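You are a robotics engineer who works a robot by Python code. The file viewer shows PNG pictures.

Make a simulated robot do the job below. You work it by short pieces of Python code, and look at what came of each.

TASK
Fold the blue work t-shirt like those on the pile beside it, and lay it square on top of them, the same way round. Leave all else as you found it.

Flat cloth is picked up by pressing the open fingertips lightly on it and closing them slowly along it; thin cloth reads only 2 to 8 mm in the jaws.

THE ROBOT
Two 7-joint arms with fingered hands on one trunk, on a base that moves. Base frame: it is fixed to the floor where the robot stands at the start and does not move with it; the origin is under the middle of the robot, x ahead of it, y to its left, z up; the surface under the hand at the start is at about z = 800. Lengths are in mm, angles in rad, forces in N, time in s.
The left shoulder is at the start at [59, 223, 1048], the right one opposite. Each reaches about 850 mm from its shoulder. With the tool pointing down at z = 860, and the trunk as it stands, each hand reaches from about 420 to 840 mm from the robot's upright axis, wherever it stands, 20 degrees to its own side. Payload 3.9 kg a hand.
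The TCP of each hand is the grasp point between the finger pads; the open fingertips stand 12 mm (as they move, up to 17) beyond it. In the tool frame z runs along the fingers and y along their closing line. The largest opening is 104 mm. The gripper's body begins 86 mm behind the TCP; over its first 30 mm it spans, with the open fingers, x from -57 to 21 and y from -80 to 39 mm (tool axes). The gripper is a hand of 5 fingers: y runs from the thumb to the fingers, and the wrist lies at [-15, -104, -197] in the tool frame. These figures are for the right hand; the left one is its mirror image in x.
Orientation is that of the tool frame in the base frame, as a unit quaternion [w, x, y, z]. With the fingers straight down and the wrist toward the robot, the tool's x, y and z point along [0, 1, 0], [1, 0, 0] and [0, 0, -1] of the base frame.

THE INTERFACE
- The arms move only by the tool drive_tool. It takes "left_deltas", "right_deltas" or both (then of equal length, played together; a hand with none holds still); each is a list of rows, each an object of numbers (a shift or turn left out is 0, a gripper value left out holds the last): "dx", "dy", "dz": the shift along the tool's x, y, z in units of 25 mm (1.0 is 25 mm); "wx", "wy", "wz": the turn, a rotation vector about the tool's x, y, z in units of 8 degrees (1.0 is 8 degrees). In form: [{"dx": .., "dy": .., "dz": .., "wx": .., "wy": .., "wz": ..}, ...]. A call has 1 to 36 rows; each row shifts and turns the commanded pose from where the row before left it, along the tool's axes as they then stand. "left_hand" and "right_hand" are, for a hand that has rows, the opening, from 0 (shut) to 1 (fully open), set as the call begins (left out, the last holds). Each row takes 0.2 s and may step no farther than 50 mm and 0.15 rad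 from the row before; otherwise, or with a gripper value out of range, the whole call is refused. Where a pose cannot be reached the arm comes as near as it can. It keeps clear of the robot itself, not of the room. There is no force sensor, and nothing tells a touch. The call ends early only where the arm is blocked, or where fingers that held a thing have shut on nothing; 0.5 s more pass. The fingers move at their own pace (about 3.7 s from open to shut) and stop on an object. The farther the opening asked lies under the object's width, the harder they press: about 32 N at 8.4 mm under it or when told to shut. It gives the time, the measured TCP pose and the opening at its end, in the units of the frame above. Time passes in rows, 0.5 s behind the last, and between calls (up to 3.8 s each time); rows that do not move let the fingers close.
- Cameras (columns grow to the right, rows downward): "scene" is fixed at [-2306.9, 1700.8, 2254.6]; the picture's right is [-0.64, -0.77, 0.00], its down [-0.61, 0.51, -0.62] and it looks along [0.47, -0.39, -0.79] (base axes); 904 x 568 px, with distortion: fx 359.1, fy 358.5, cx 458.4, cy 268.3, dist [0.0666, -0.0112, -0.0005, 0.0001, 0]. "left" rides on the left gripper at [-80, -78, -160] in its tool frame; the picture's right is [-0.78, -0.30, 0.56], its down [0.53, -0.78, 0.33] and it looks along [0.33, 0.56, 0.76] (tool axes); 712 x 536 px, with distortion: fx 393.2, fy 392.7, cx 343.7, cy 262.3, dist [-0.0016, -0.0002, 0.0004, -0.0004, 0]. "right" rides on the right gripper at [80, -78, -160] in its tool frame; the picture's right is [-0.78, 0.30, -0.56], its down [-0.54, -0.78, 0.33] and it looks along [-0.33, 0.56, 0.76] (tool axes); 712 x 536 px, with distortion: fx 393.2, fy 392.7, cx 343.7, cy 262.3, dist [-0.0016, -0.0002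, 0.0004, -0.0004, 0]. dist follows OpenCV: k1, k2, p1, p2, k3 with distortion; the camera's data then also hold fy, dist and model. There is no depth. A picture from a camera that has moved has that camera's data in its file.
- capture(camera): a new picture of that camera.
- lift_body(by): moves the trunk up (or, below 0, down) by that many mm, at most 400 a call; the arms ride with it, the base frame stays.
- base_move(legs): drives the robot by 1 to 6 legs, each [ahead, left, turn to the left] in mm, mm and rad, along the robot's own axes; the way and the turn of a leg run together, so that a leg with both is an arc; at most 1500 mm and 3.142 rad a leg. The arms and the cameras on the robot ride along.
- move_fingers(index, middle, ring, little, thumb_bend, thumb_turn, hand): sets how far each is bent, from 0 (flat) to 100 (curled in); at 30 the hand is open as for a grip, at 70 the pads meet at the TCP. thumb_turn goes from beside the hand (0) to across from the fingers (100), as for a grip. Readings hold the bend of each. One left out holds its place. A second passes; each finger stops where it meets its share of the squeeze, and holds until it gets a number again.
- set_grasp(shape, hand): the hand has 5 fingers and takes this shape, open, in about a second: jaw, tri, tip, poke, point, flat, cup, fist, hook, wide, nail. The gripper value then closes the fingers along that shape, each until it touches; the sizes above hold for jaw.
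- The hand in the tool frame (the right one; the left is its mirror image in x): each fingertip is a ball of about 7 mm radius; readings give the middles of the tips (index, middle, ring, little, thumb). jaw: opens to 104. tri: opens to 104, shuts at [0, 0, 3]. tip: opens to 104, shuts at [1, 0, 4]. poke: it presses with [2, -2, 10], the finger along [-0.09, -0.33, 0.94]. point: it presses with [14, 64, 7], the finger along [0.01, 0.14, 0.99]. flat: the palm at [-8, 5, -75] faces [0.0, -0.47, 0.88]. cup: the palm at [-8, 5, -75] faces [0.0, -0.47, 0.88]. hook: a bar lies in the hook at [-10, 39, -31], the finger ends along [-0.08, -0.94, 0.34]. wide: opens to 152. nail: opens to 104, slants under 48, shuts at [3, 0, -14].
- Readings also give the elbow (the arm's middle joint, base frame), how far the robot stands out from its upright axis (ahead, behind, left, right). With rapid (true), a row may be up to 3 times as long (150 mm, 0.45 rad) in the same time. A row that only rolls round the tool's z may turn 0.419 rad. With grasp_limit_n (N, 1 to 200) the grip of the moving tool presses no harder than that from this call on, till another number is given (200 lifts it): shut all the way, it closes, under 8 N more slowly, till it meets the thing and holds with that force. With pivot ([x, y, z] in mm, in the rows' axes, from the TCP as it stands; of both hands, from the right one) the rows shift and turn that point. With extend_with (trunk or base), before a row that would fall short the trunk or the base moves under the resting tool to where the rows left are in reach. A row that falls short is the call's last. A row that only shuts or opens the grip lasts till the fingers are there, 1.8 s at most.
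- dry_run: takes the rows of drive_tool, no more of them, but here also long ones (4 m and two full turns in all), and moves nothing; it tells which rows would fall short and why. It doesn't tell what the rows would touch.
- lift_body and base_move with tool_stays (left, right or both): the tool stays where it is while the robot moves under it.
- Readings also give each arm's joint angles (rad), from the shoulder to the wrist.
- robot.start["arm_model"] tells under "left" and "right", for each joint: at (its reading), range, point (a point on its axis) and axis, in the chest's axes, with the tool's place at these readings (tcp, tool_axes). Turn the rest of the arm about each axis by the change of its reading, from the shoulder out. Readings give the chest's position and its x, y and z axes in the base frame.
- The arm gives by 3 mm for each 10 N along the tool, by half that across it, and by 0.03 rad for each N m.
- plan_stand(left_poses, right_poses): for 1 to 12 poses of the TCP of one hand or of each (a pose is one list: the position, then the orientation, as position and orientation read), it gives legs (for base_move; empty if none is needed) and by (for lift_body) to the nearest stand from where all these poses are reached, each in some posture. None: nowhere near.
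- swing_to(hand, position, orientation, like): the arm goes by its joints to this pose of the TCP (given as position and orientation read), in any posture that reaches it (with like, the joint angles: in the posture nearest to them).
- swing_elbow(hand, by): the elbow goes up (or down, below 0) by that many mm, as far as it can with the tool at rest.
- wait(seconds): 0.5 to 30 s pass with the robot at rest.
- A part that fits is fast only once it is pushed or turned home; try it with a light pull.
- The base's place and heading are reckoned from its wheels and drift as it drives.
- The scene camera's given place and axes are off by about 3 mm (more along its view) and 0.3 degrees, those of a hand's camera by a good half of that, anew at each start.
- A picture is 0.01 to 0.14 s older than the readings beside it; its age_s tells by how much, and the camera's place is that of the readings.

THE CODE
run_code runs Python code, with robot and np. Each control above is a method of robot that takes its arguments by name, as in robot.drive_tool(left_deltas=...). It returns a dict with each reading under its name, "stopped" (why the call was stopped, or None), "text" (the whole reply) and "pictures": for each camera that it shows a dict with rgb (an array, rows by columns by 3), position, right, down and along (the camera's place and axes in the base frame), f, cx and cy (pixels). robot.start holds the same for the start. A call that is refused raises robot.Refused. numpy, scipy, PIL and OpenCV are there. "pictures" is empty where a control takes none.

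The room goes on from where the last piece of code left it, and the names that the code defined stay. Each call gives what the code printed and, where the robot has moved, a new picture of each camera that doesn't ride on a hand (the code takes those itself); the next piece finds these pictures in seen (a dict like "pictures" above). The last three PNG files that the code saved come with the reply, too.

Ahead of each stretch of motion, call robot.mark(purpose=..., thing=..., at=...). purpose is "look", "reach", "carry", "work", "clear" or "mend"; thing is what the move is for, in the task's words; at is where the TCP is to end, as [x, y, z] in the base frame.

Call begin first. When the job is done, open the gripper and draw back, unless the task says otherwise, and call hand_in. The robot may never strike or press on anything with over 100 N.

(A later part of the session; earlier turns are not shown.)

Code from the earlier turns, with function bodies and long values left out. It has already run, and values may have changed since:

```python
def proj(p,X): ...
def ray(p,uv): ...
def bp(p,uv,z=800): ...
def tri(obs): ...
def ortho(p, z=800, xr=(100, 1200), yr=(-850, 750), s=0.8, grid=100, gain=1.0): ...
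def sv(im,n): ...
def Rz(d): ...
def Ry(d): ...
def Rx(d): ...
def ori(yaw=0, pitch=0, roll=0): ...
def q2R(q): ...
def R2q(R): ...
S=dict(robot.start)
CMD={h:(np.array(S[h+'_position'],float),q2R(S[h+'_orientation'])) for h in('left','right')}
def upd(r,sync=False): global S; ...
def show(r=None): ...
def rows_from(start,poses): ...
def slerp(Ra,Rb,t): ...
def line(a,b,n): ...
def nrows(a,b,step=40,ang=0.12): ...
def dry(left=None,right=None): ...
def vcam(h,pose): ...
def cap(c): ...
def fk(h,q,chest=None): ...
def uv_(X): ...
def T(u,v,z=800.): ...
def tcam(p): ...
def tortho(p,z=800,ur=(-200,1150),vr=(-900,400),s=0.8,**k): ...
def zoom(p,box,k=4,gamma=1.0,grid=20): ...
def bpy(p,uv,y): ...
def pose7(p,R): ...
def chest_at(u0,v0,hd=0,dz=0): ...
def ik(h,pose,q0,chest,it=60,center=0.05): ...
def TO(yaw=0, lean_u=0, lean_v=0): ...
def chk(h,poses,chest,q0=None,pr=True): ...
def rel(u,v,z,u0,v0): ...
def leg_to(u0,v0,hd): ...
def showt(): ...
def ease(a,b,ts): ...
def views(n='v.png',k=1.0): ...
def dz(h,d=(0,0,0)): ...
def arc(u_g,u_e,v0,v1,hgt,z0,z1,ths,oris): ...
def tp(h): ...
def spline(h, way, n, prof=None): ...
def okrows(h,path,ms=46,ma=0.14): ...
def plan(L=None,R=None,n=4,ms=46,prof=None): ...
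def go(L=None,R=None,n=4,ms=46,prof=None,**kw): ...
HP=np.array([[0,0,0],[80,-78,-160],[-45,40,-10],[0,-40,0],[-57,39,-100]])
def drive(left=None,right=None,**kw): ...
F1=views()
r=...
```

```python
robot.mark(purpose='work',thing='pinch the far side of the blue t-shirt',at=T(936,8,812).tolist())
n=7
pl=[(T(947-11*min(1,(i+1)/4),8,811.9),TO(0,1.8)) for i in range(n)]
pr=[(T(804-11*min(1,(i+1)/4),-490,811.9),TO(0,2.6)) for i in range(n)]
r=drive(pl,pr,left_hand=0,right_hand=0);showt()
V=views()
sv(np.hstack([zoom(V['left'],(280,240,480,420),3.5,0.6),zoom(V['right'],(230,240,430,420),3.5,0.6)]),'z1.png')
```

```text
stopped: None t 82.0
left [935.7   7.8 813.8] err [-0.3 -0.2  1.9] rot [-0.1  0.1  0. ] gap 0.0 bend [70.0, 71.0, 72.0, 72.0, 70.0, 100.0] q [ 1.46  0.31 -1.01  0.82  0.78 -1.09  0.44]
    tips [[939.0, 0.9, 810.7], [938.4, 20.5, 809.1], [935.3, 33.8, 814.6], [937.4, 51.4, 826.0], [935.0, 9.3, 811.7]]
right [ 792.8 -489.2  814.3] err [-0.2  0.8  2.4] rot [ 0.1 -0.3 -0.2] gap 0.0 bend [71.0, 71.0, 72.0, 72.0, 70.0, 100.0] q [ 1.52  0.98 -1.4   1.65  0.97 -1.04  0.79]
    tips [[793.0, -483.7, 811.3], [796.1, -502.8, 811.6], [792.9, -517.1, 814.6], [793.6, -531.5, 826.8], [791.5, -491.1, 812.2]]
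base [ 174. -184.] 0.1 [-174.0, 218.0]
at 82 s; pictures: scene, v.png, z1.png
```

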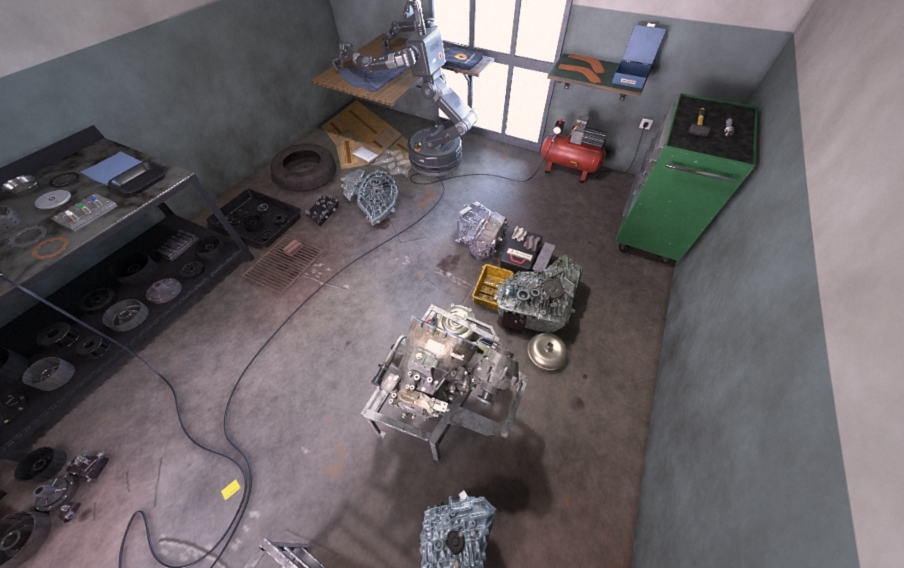

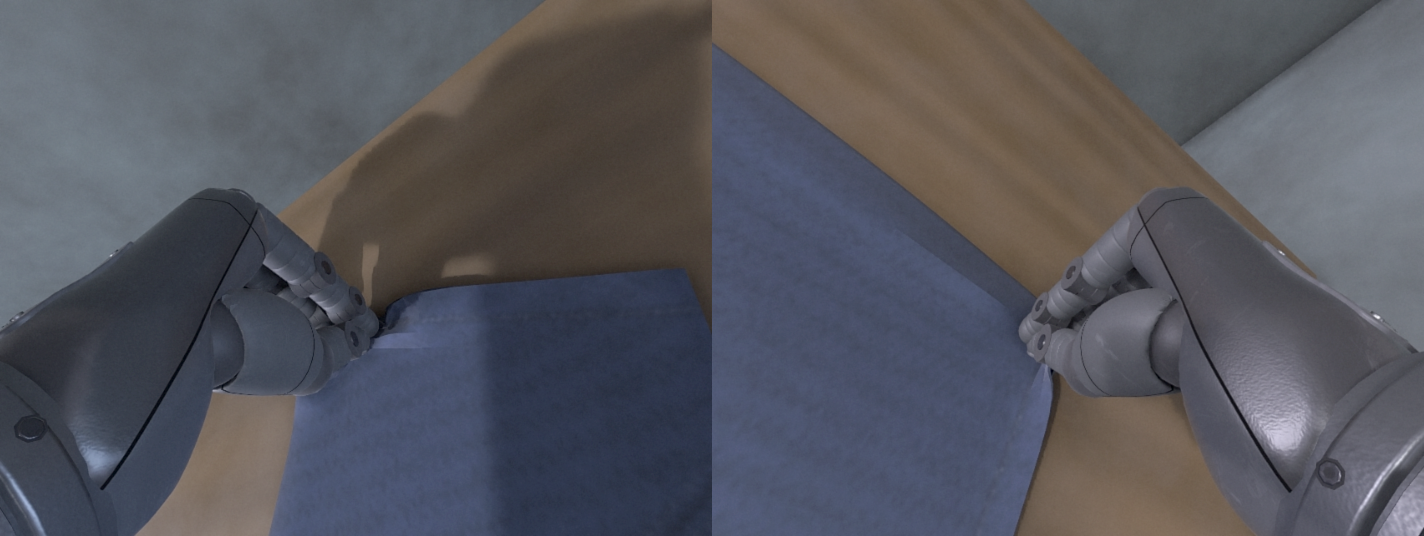

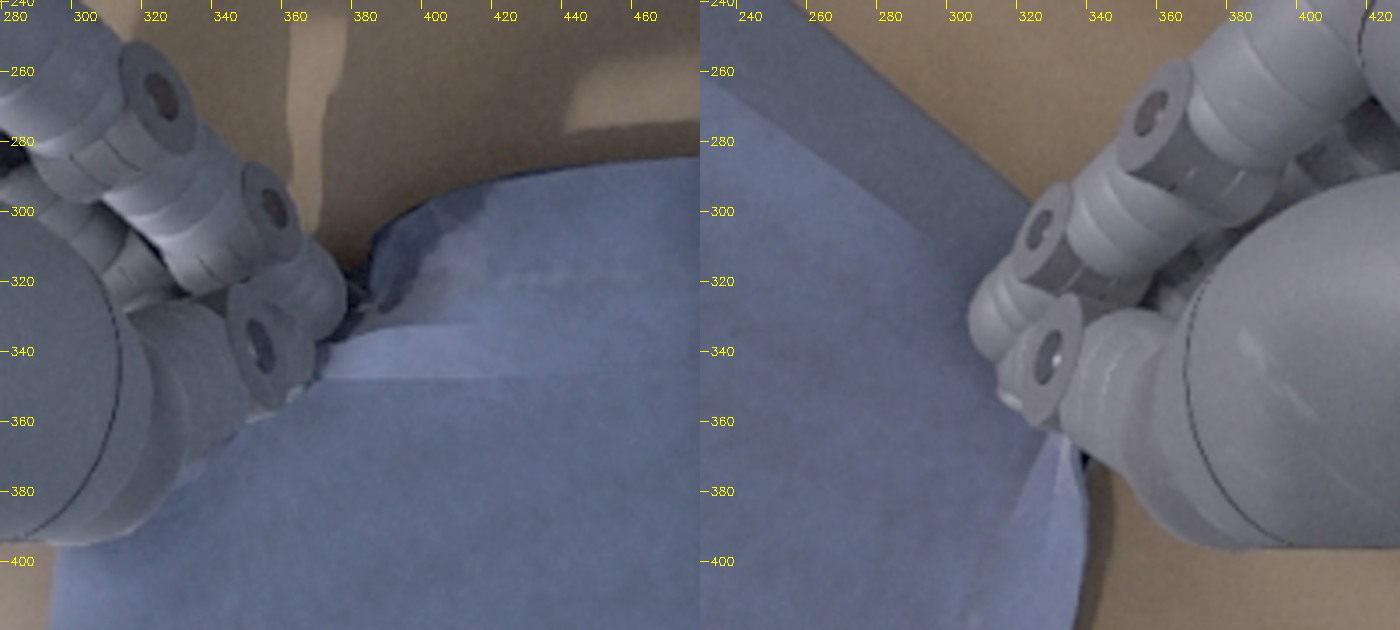

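```python
robot.mark(purpose='work',thing='fold the far side of the blue t-shirt in',at=T(915,8,865).tolist())
r=go([(932,8,835,TO(0,2)),(915,8,865,TO(0,4))],[(790,-490,825,TO(0,3)),(780,-490,842,TO(0,5))],4)
V=views()
```

```text
stopped: None t 84.3
left [914.2   9.  865.8] err [-0.8  1.   0.8] rot [ 0.1  0.  -0. ] gap 0.0 bend [72.0, 70.0, 72.0, 72.0, 70.0, 100.0] q [ 1.49  0.42 -1.02  1.07  0.78 -1.21  0.54]
    tips [[914.0, 3.0, 862.7], [918.3, 22.7, 860.6], [913.4, 35.7, 865.6], [915.5, 52.6, 878.2], [915.9, 12.6, 865.5]]
right [ 779.5 -489.3  842.4] err [-0.5  0.7  0.4] rot [ 0.1 -0.2 -0.3] gap 0.0 bend [72.0, 66.0, 72.0, 72.0, 71.0, 100.0] q [ 1.54  1.04 -1.36  1.75  0.96 -1.08  0.83]
    tips [[777.5, -483.2, 839.8], [789.7, -500.2, 835.7], [779.5, -517.2, 842.7], [779.6, -531.6, 854.9], [784.9, -491.4, 844.9]]
base [ 174. -184.] 0.1 [-174.0, 218.0]
at 84 s; pictures: scene, v.png
```

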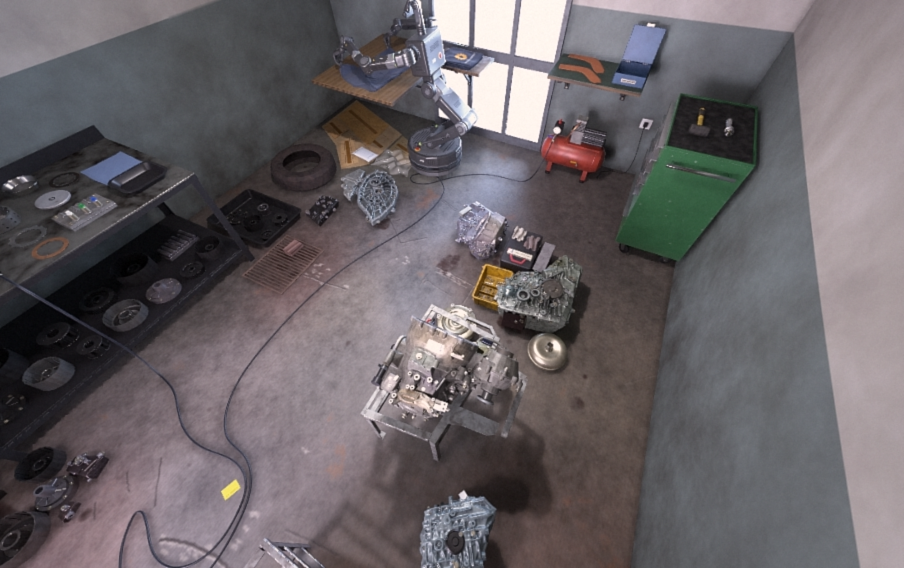

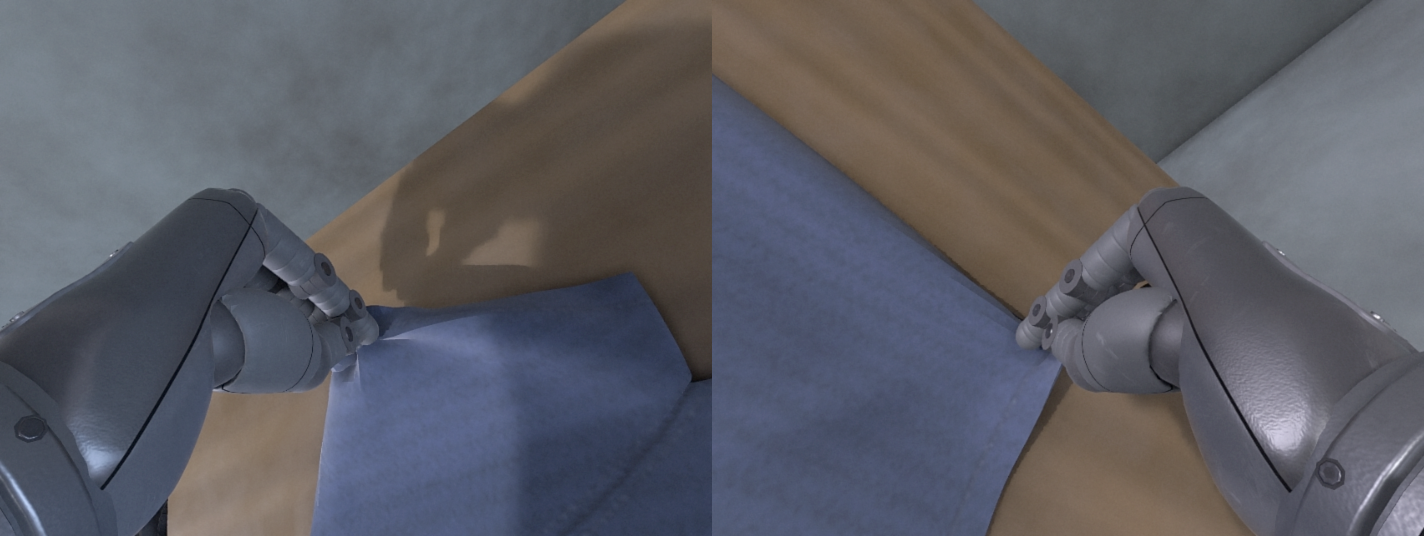

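```python
robot.mark(purpose='work',thing='fold the far side of the blue t-shirt in',at=T(745,8,975).tolist())
r=go([(868,8,925,TO(0,7)),(808,8,962,TO(0,11)),(745,8,975,TO(0,15))],[(764,-490,857,TO(0,8)),(745,-490,867,TO(0,11)),(724,-490,870,TO(0,15))],8)
V0=views('v0.png')
if r and r['stopped'] is None:
    r=robot.base_move(legs=[leg_to(20,-185,0)],tool_stays='both');upd(r);showt();upd(r,True)
    V=views()
    sv(np.hstack([tortho(V['left'],803,(450,950),(-250,250),1.4,grid=50,gain=1.5),tortho(V['right'],803,(450,950),(-600,-100),1.4,grid=50,gain=1.6)]),'m.png')
```

```text
stopped: None t 87.1
left [744.    8.9 975.5] err [-1.   0.9  0.5] rot [0.2 0.1 0.3] gap 0.0 bend [72.0, 70.0, 72.0, 72.0, 70.0, 100.0] q [ 1.45  0.79 -0.89  2.02  0.77 -1.6   0.93]
    tips [[744.4, 2.9, 972.4], [749.0, 22.6, 971.2], [743.1, 35.6, 975.2], [742.7, 52.4, 988.0], [745.7, 12.5, 975.5]]
right [ 723.5 -489.8  869.4] err [-0.5  0.2 -0.6] rot [ 0.  -0.  -0.1] gap 0.0 bend [73.0, 66.0, 72.0, 72.0, 71.0, 100.0] q [ 1.48  1.25 -1.32  2.09  0.76 -1.04  1.03]
    tips [[718.6, -483.6, 866.8], [734.7, -500.6, 864.5], [723.6, -517.7, 869.7], [721.7, -532.1, 881.7], [729.4, -493.5, 872.7]]
base [ 174. -184.] 0.1 [-174.0, 218.0]
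stopped: None t 91.2
left [745.4   8.9 974.7] err [ 0.4  0.9 -0.3] rot [-0.1 -0.1  0.1] gap 0.0 bend [72.0, 70.0, 72.0, 72.0, 70.0, 100.0] q [ 1.57  0.52 -0.96  1.34  0.72 -1.3   0.64]
    tips [[745.7, 2.9, 971.6], [750.4, 22.6, 970.3], [744.5, 35.6, 974.2], [744.2, 52.6, 986.9], [747.0, 12.5, 974.7]]
right [ 724.2 -488.6  868.7] err [ 0.2  1.4 -1.3] rot [-0.   0.  -0.2] gap 0.0 bend [73.0, 66.0, 72.0, 72.0, 71.0, 100.0] q [ 1.57  0.86 -1.36  1.44  0.88 -0.9   0.74]
    tips [[719.3, -482.4, 866.1], [735.4, -499.4, 863.8], [724.2, -516.5, 869.1], [722.3, -530.9, 881.1], [730.1, -492.3, 871.9]]
base [  19. -186.] -0.1 [-174.0, 217.0]
at 91 s; pictures: scene, v0.png, v.png, m.png
```

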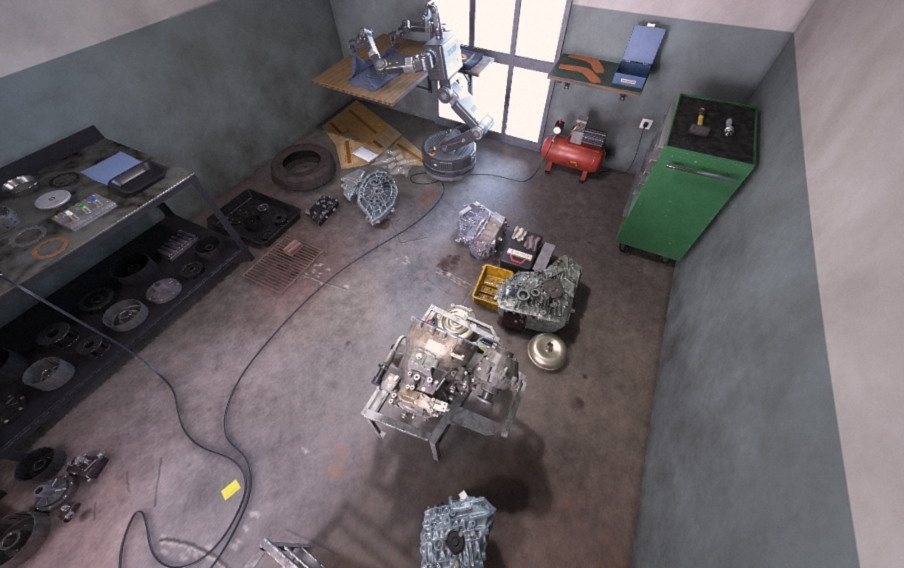

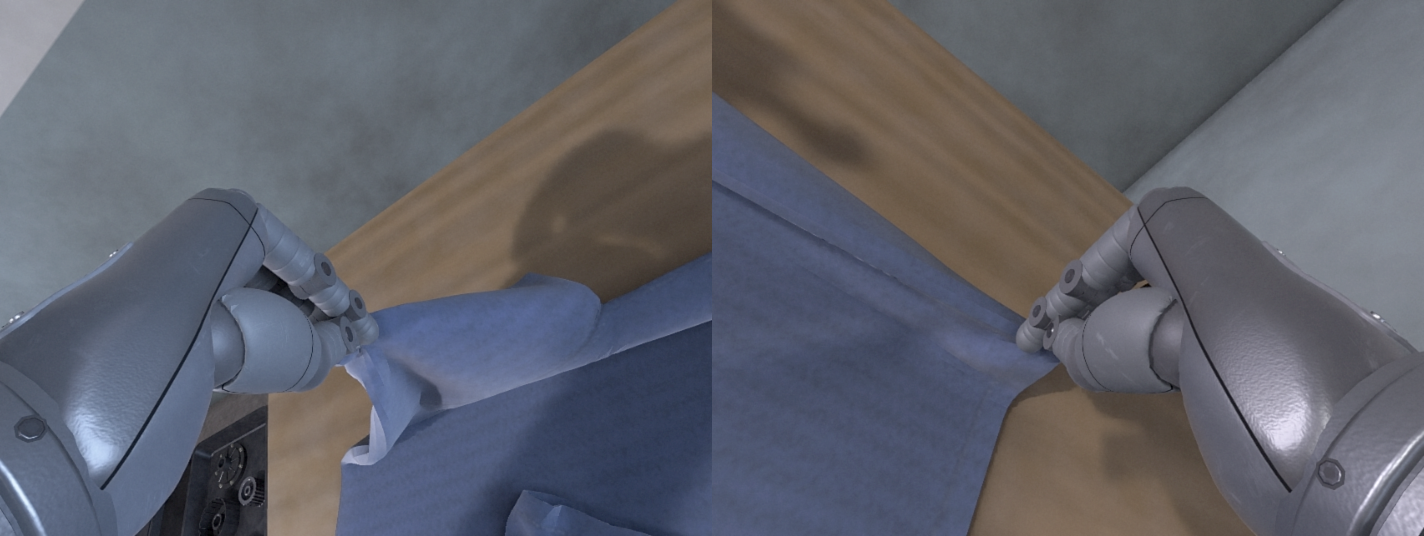

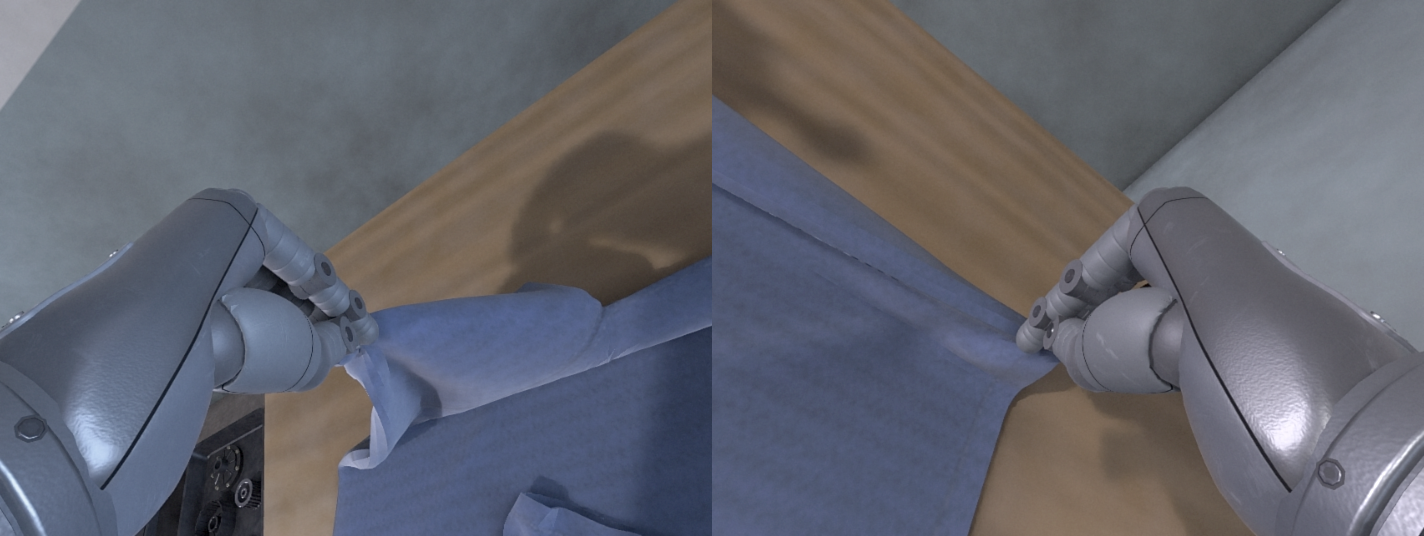

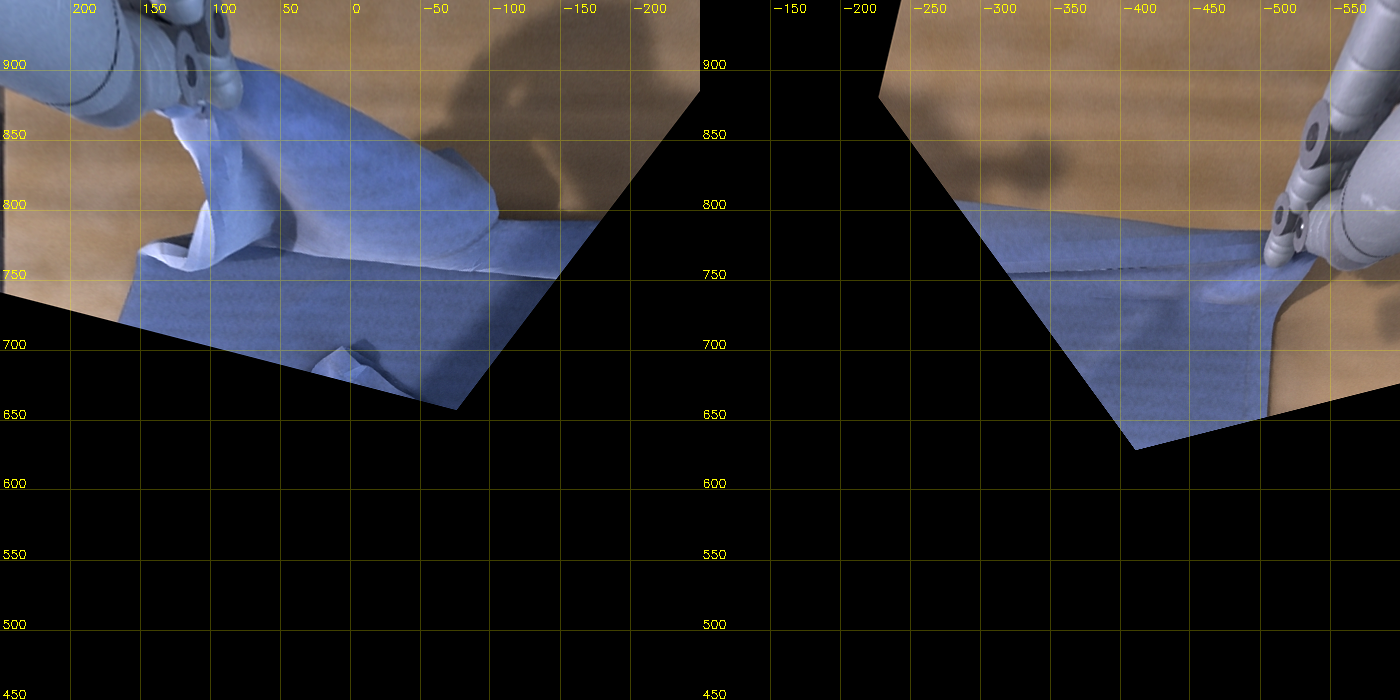

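```python
sv(zoom(V['left'],(320,220,712,536),3.5,0.75),'z1.png')
sv(zoom(V['right'],(0,60,400,460),3,0.7),'z2.png')
sv(zoom(cap('scene'),(330,20,440,100),12,0.7,10),'z3.png')
```

```text
at 92 s; pictures: z1.png, z2.png, z3.png
```

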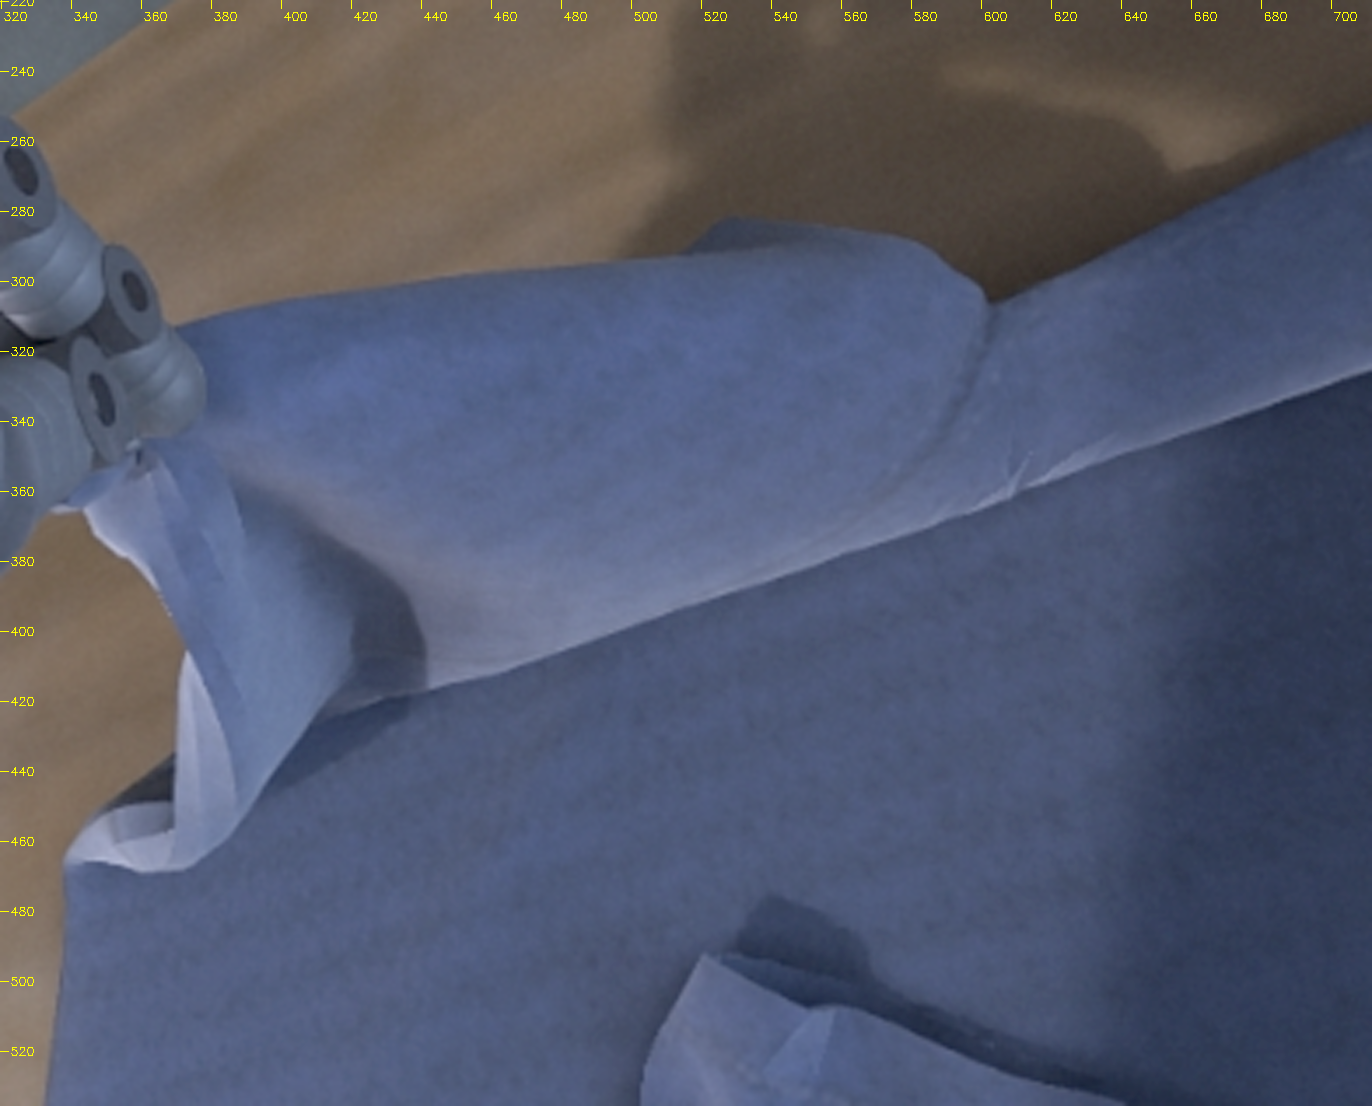

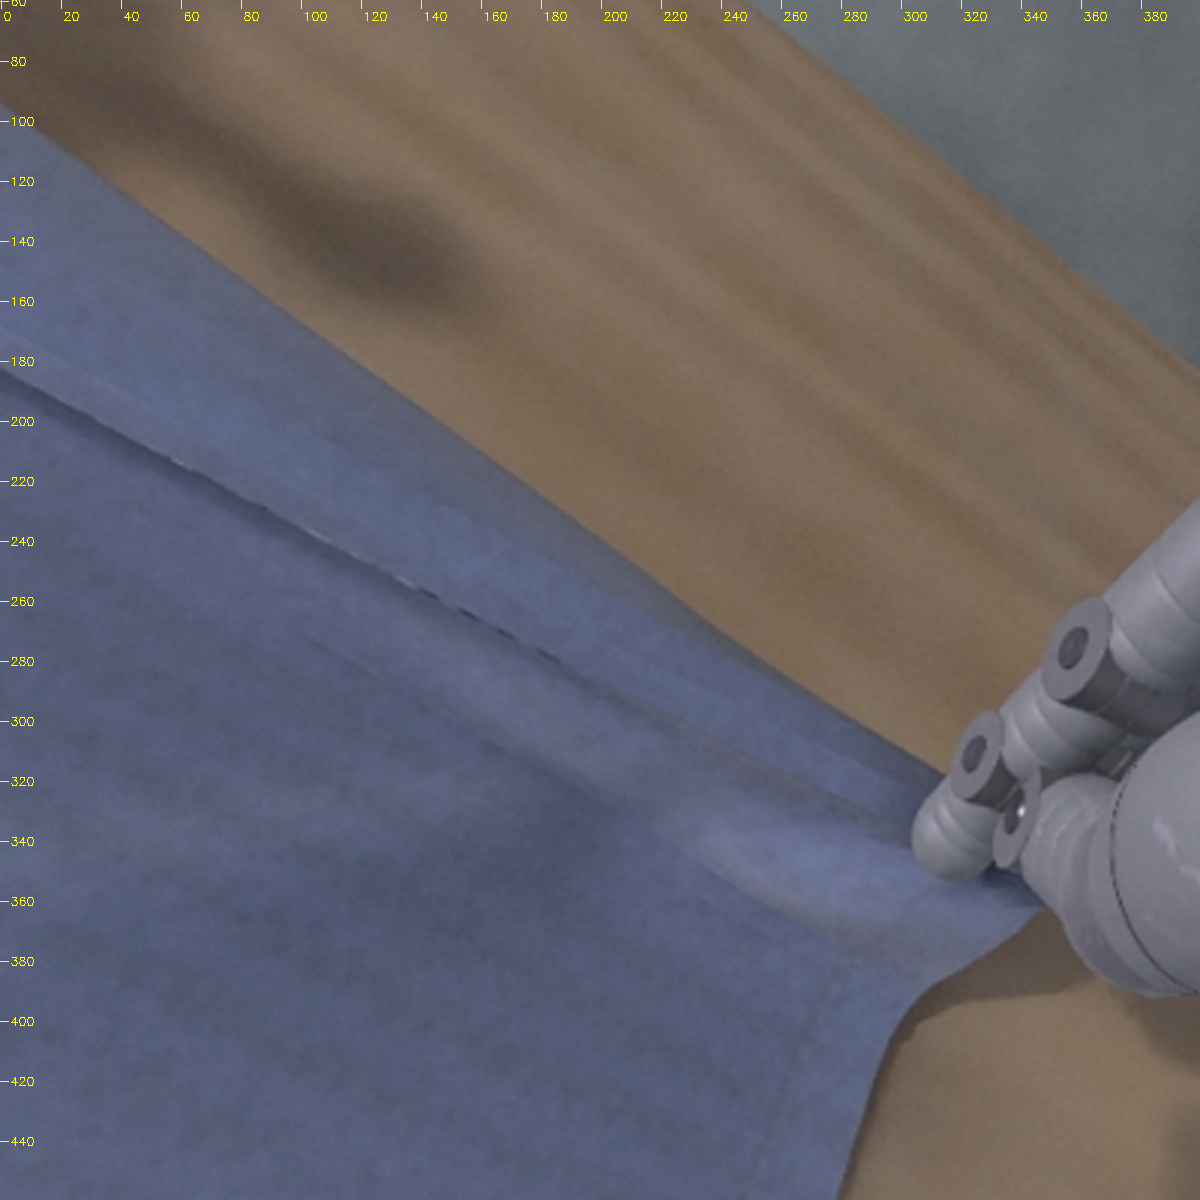

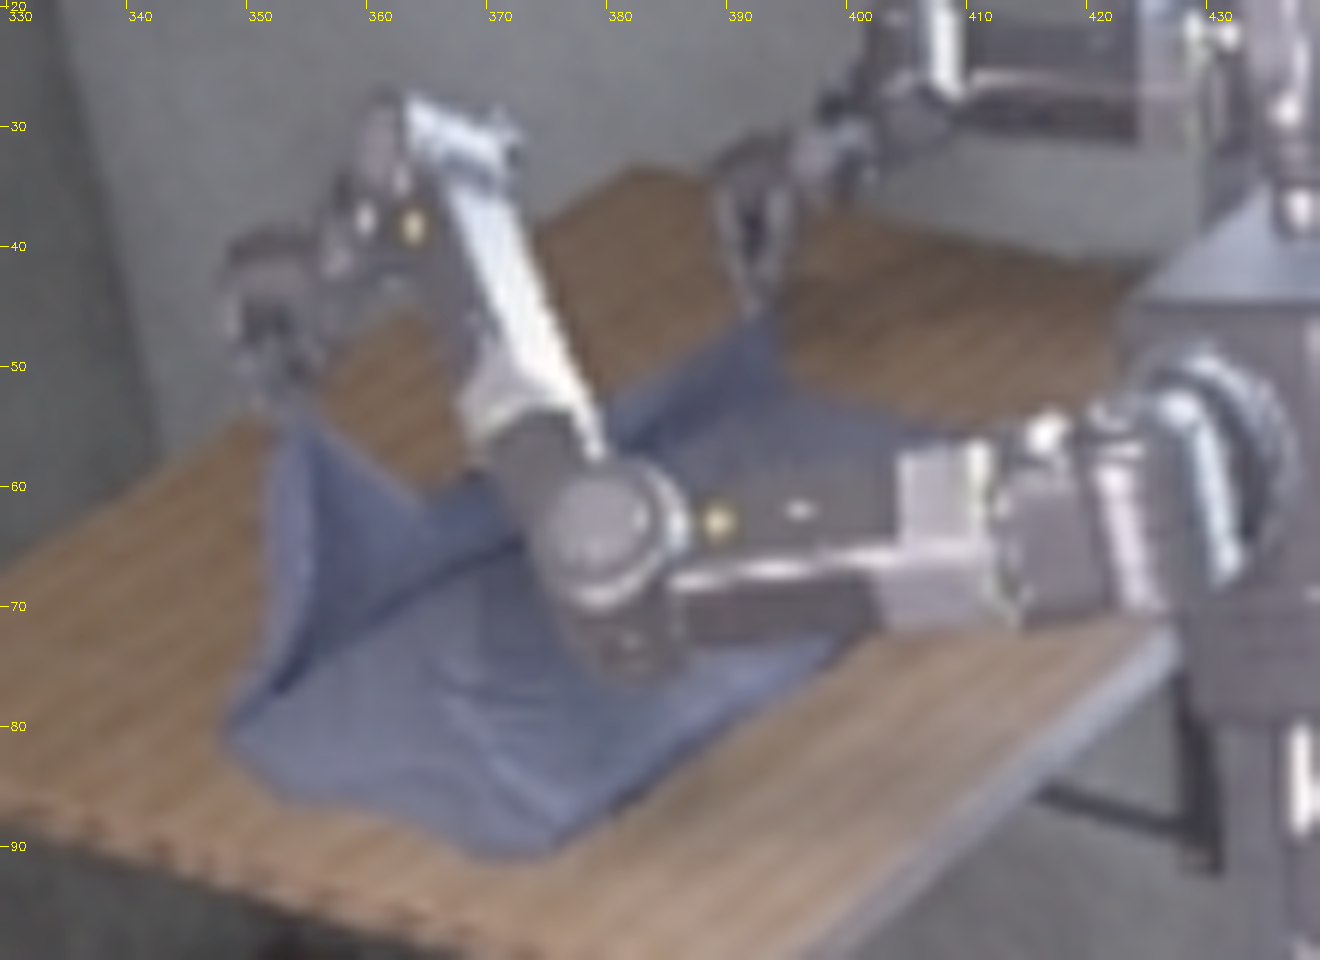

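```python
robot.mark(purpose='work',thing='fold the far side of the blue t-shirt in',at=T(585,10,875).tolist())
r=go([(705,10,992,TO(0,19)),(640,10,950,TO(0,25)),(585,10,875,TO(0,31))],[(708,-491,881,TO(0,19)),(685,-492,870,TO(0,25)),(665,-492,848,TO(0,31))],9)
V=views()
sv(np.hstack([tortho(V['left'],805,(450,950),(-250,250),1.4,grid=50,gain=1.5),tortho(V['right'],805,(450,950),(-600,-100),1.4,grid=50,gain=1.6)]),'m.png')
sv(zoom(cap('scene'),(330,20,440,100),12,0.7,10),'z3.png')
```

```text
stopped: None t 94.8
left [584.2   9.8 875.3] err [-0.8 -0.2  0.3] rot [ 0.1 -0.  -0.2] gap 0.0 bend [72.0, 70.0, 72.0, 72.0, 70.0, 100.0] q [ 1.06  0.92 -0.99  2.21  0.18 -1.28  1.17]
    tips [[585.4, 3.8, 872.4], [590.8, 23.1, 873.5], [583.7, 36.5, 874.7], [579.9, 53.4, 886.9], [586.6, 12.2, 876.0]]
right [ 663.9 -492.7  849. ] err [-1.1 -0.7  1. ] rot [-0.2 -0.  -0. ] gap 0.0 bend [73.0, 66.0, 72.0, 72.0, 71.0, 100.0] q [ 1.29  1.09 -1.27  1.84  0.3  -0.78  1.22]
    tips [[659.8, -486.5, 845.2], [676.0, -503.5, 847.4], [663.9, -520.6, 849.4], [658.8, -535.0, 860.5], [668.7, -496.4, 853.8]]
base [  19. -186.] -0.1 [-174.0, 217.0]
at 95 s; pictures: scene, v.png, m.png, z3.png
```

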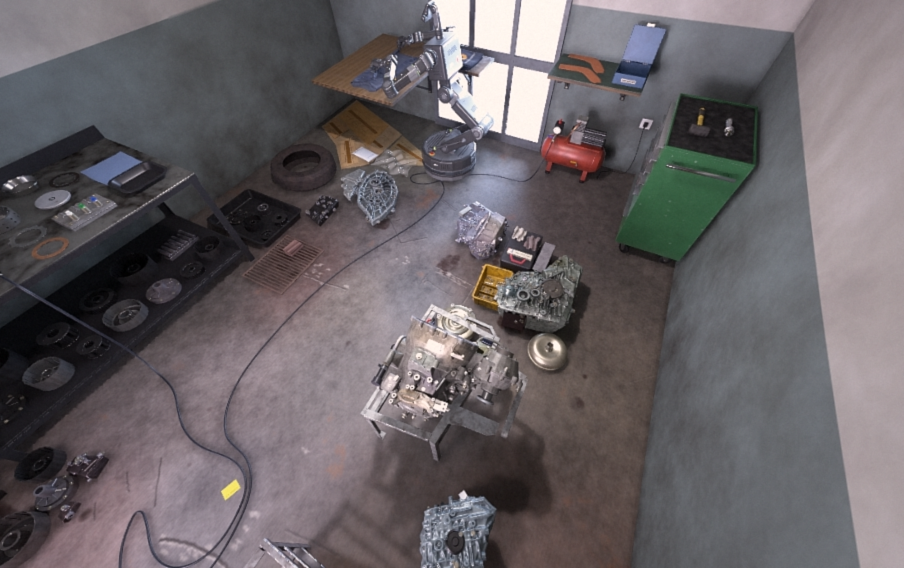

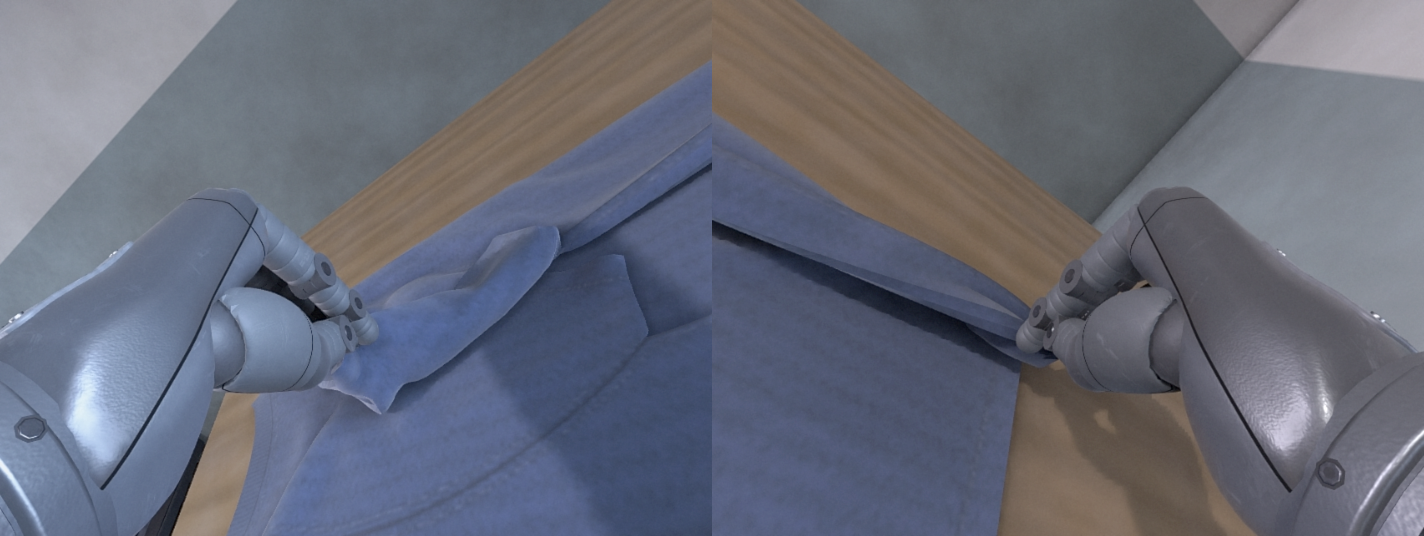

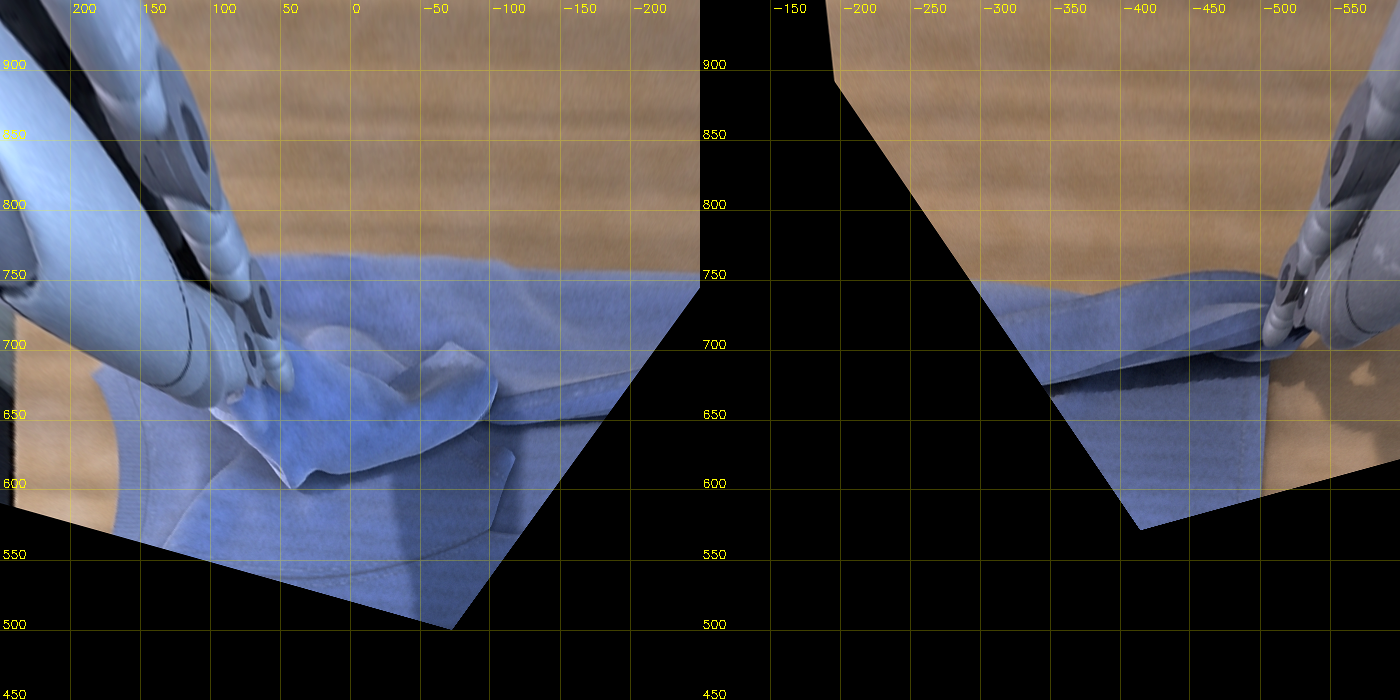

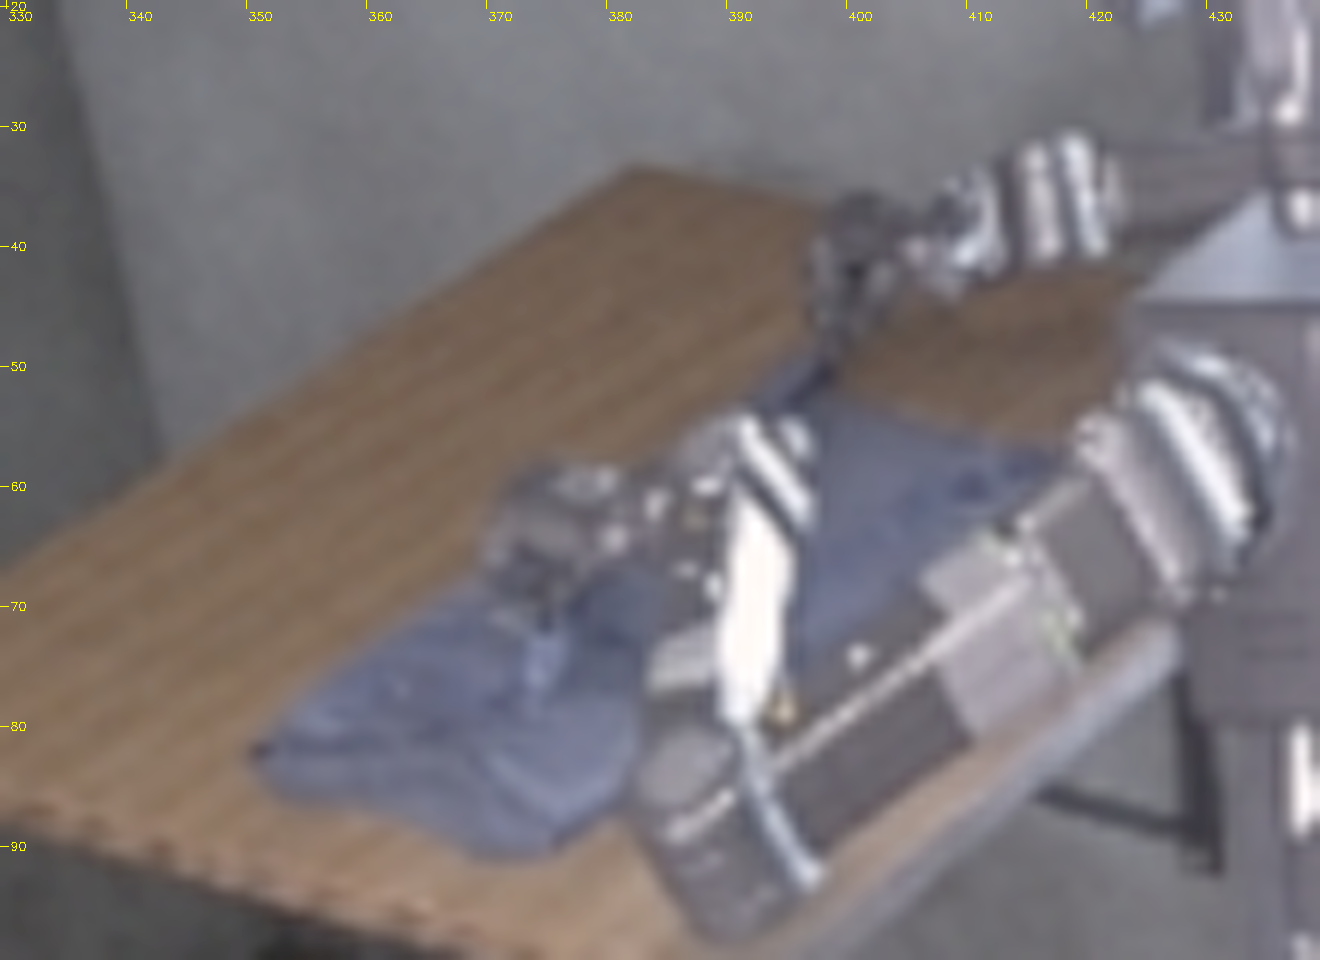

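```python
r=go([(555,10,858,TO(0,33)),(538,10,836,TO(0,34))],[(655,-493,842,TO(0,33)),(648,-494,832,TO(0,34))],5)
V=views()
sv(np.hstack([tortho(V['left'],808,(450,950),(-250,250),1.4,grid=50,gain=1.5),tortho(V['right'],808,(450,950),(-600,-100),1.4,grid=50,gain=1.6)]),'m.png')
sv(zoom(cap('scene'),(330,20,440,100),12,0.7,10),'z3.png')
```

```text
stopped: None t 96.6
left [537.1   9.  836.8] err [-0.9 -1.   0.8] rot [-0.4 -0.  -0.2] gap 0.0 bend [72.0, 70.0, 72.0, 72.0, 70.0, 100.0] q [ 0.89  0.98 -1.05  2.35 -0.07 -1.27  1.31]
    tips [[538.4, 3.0, 834.0], [543.7, 22.4, 835.2], [536.5, 35.7, 836.0], [532.2, 52.7, 847.8], [539.4, 11.4, 837.6]]
right [ 646.5 -494.5  833.3] err [-1.5 -0.5  1.3] rot [-0.   0.  -0.1] gap 0.0 bend [73.0, 66.0, 72.0, 72.0, 71.0, 100.0] q [ 1.18  1.13 -1.24  1.9   0.11 -0.76  1.35]
    tips [[642.7, -488.3, 829.3], [658.7, -505.3, 832.4], [646.5, -522.4, 833.7], [640.7, -536.8, 844.4], [651.4, -496.9, 838.2]]
base [  19. -186.] -0.1 [-174.0, 217.0]
at 97 s; pictures: scene, v.png, m.png, z3.png
```

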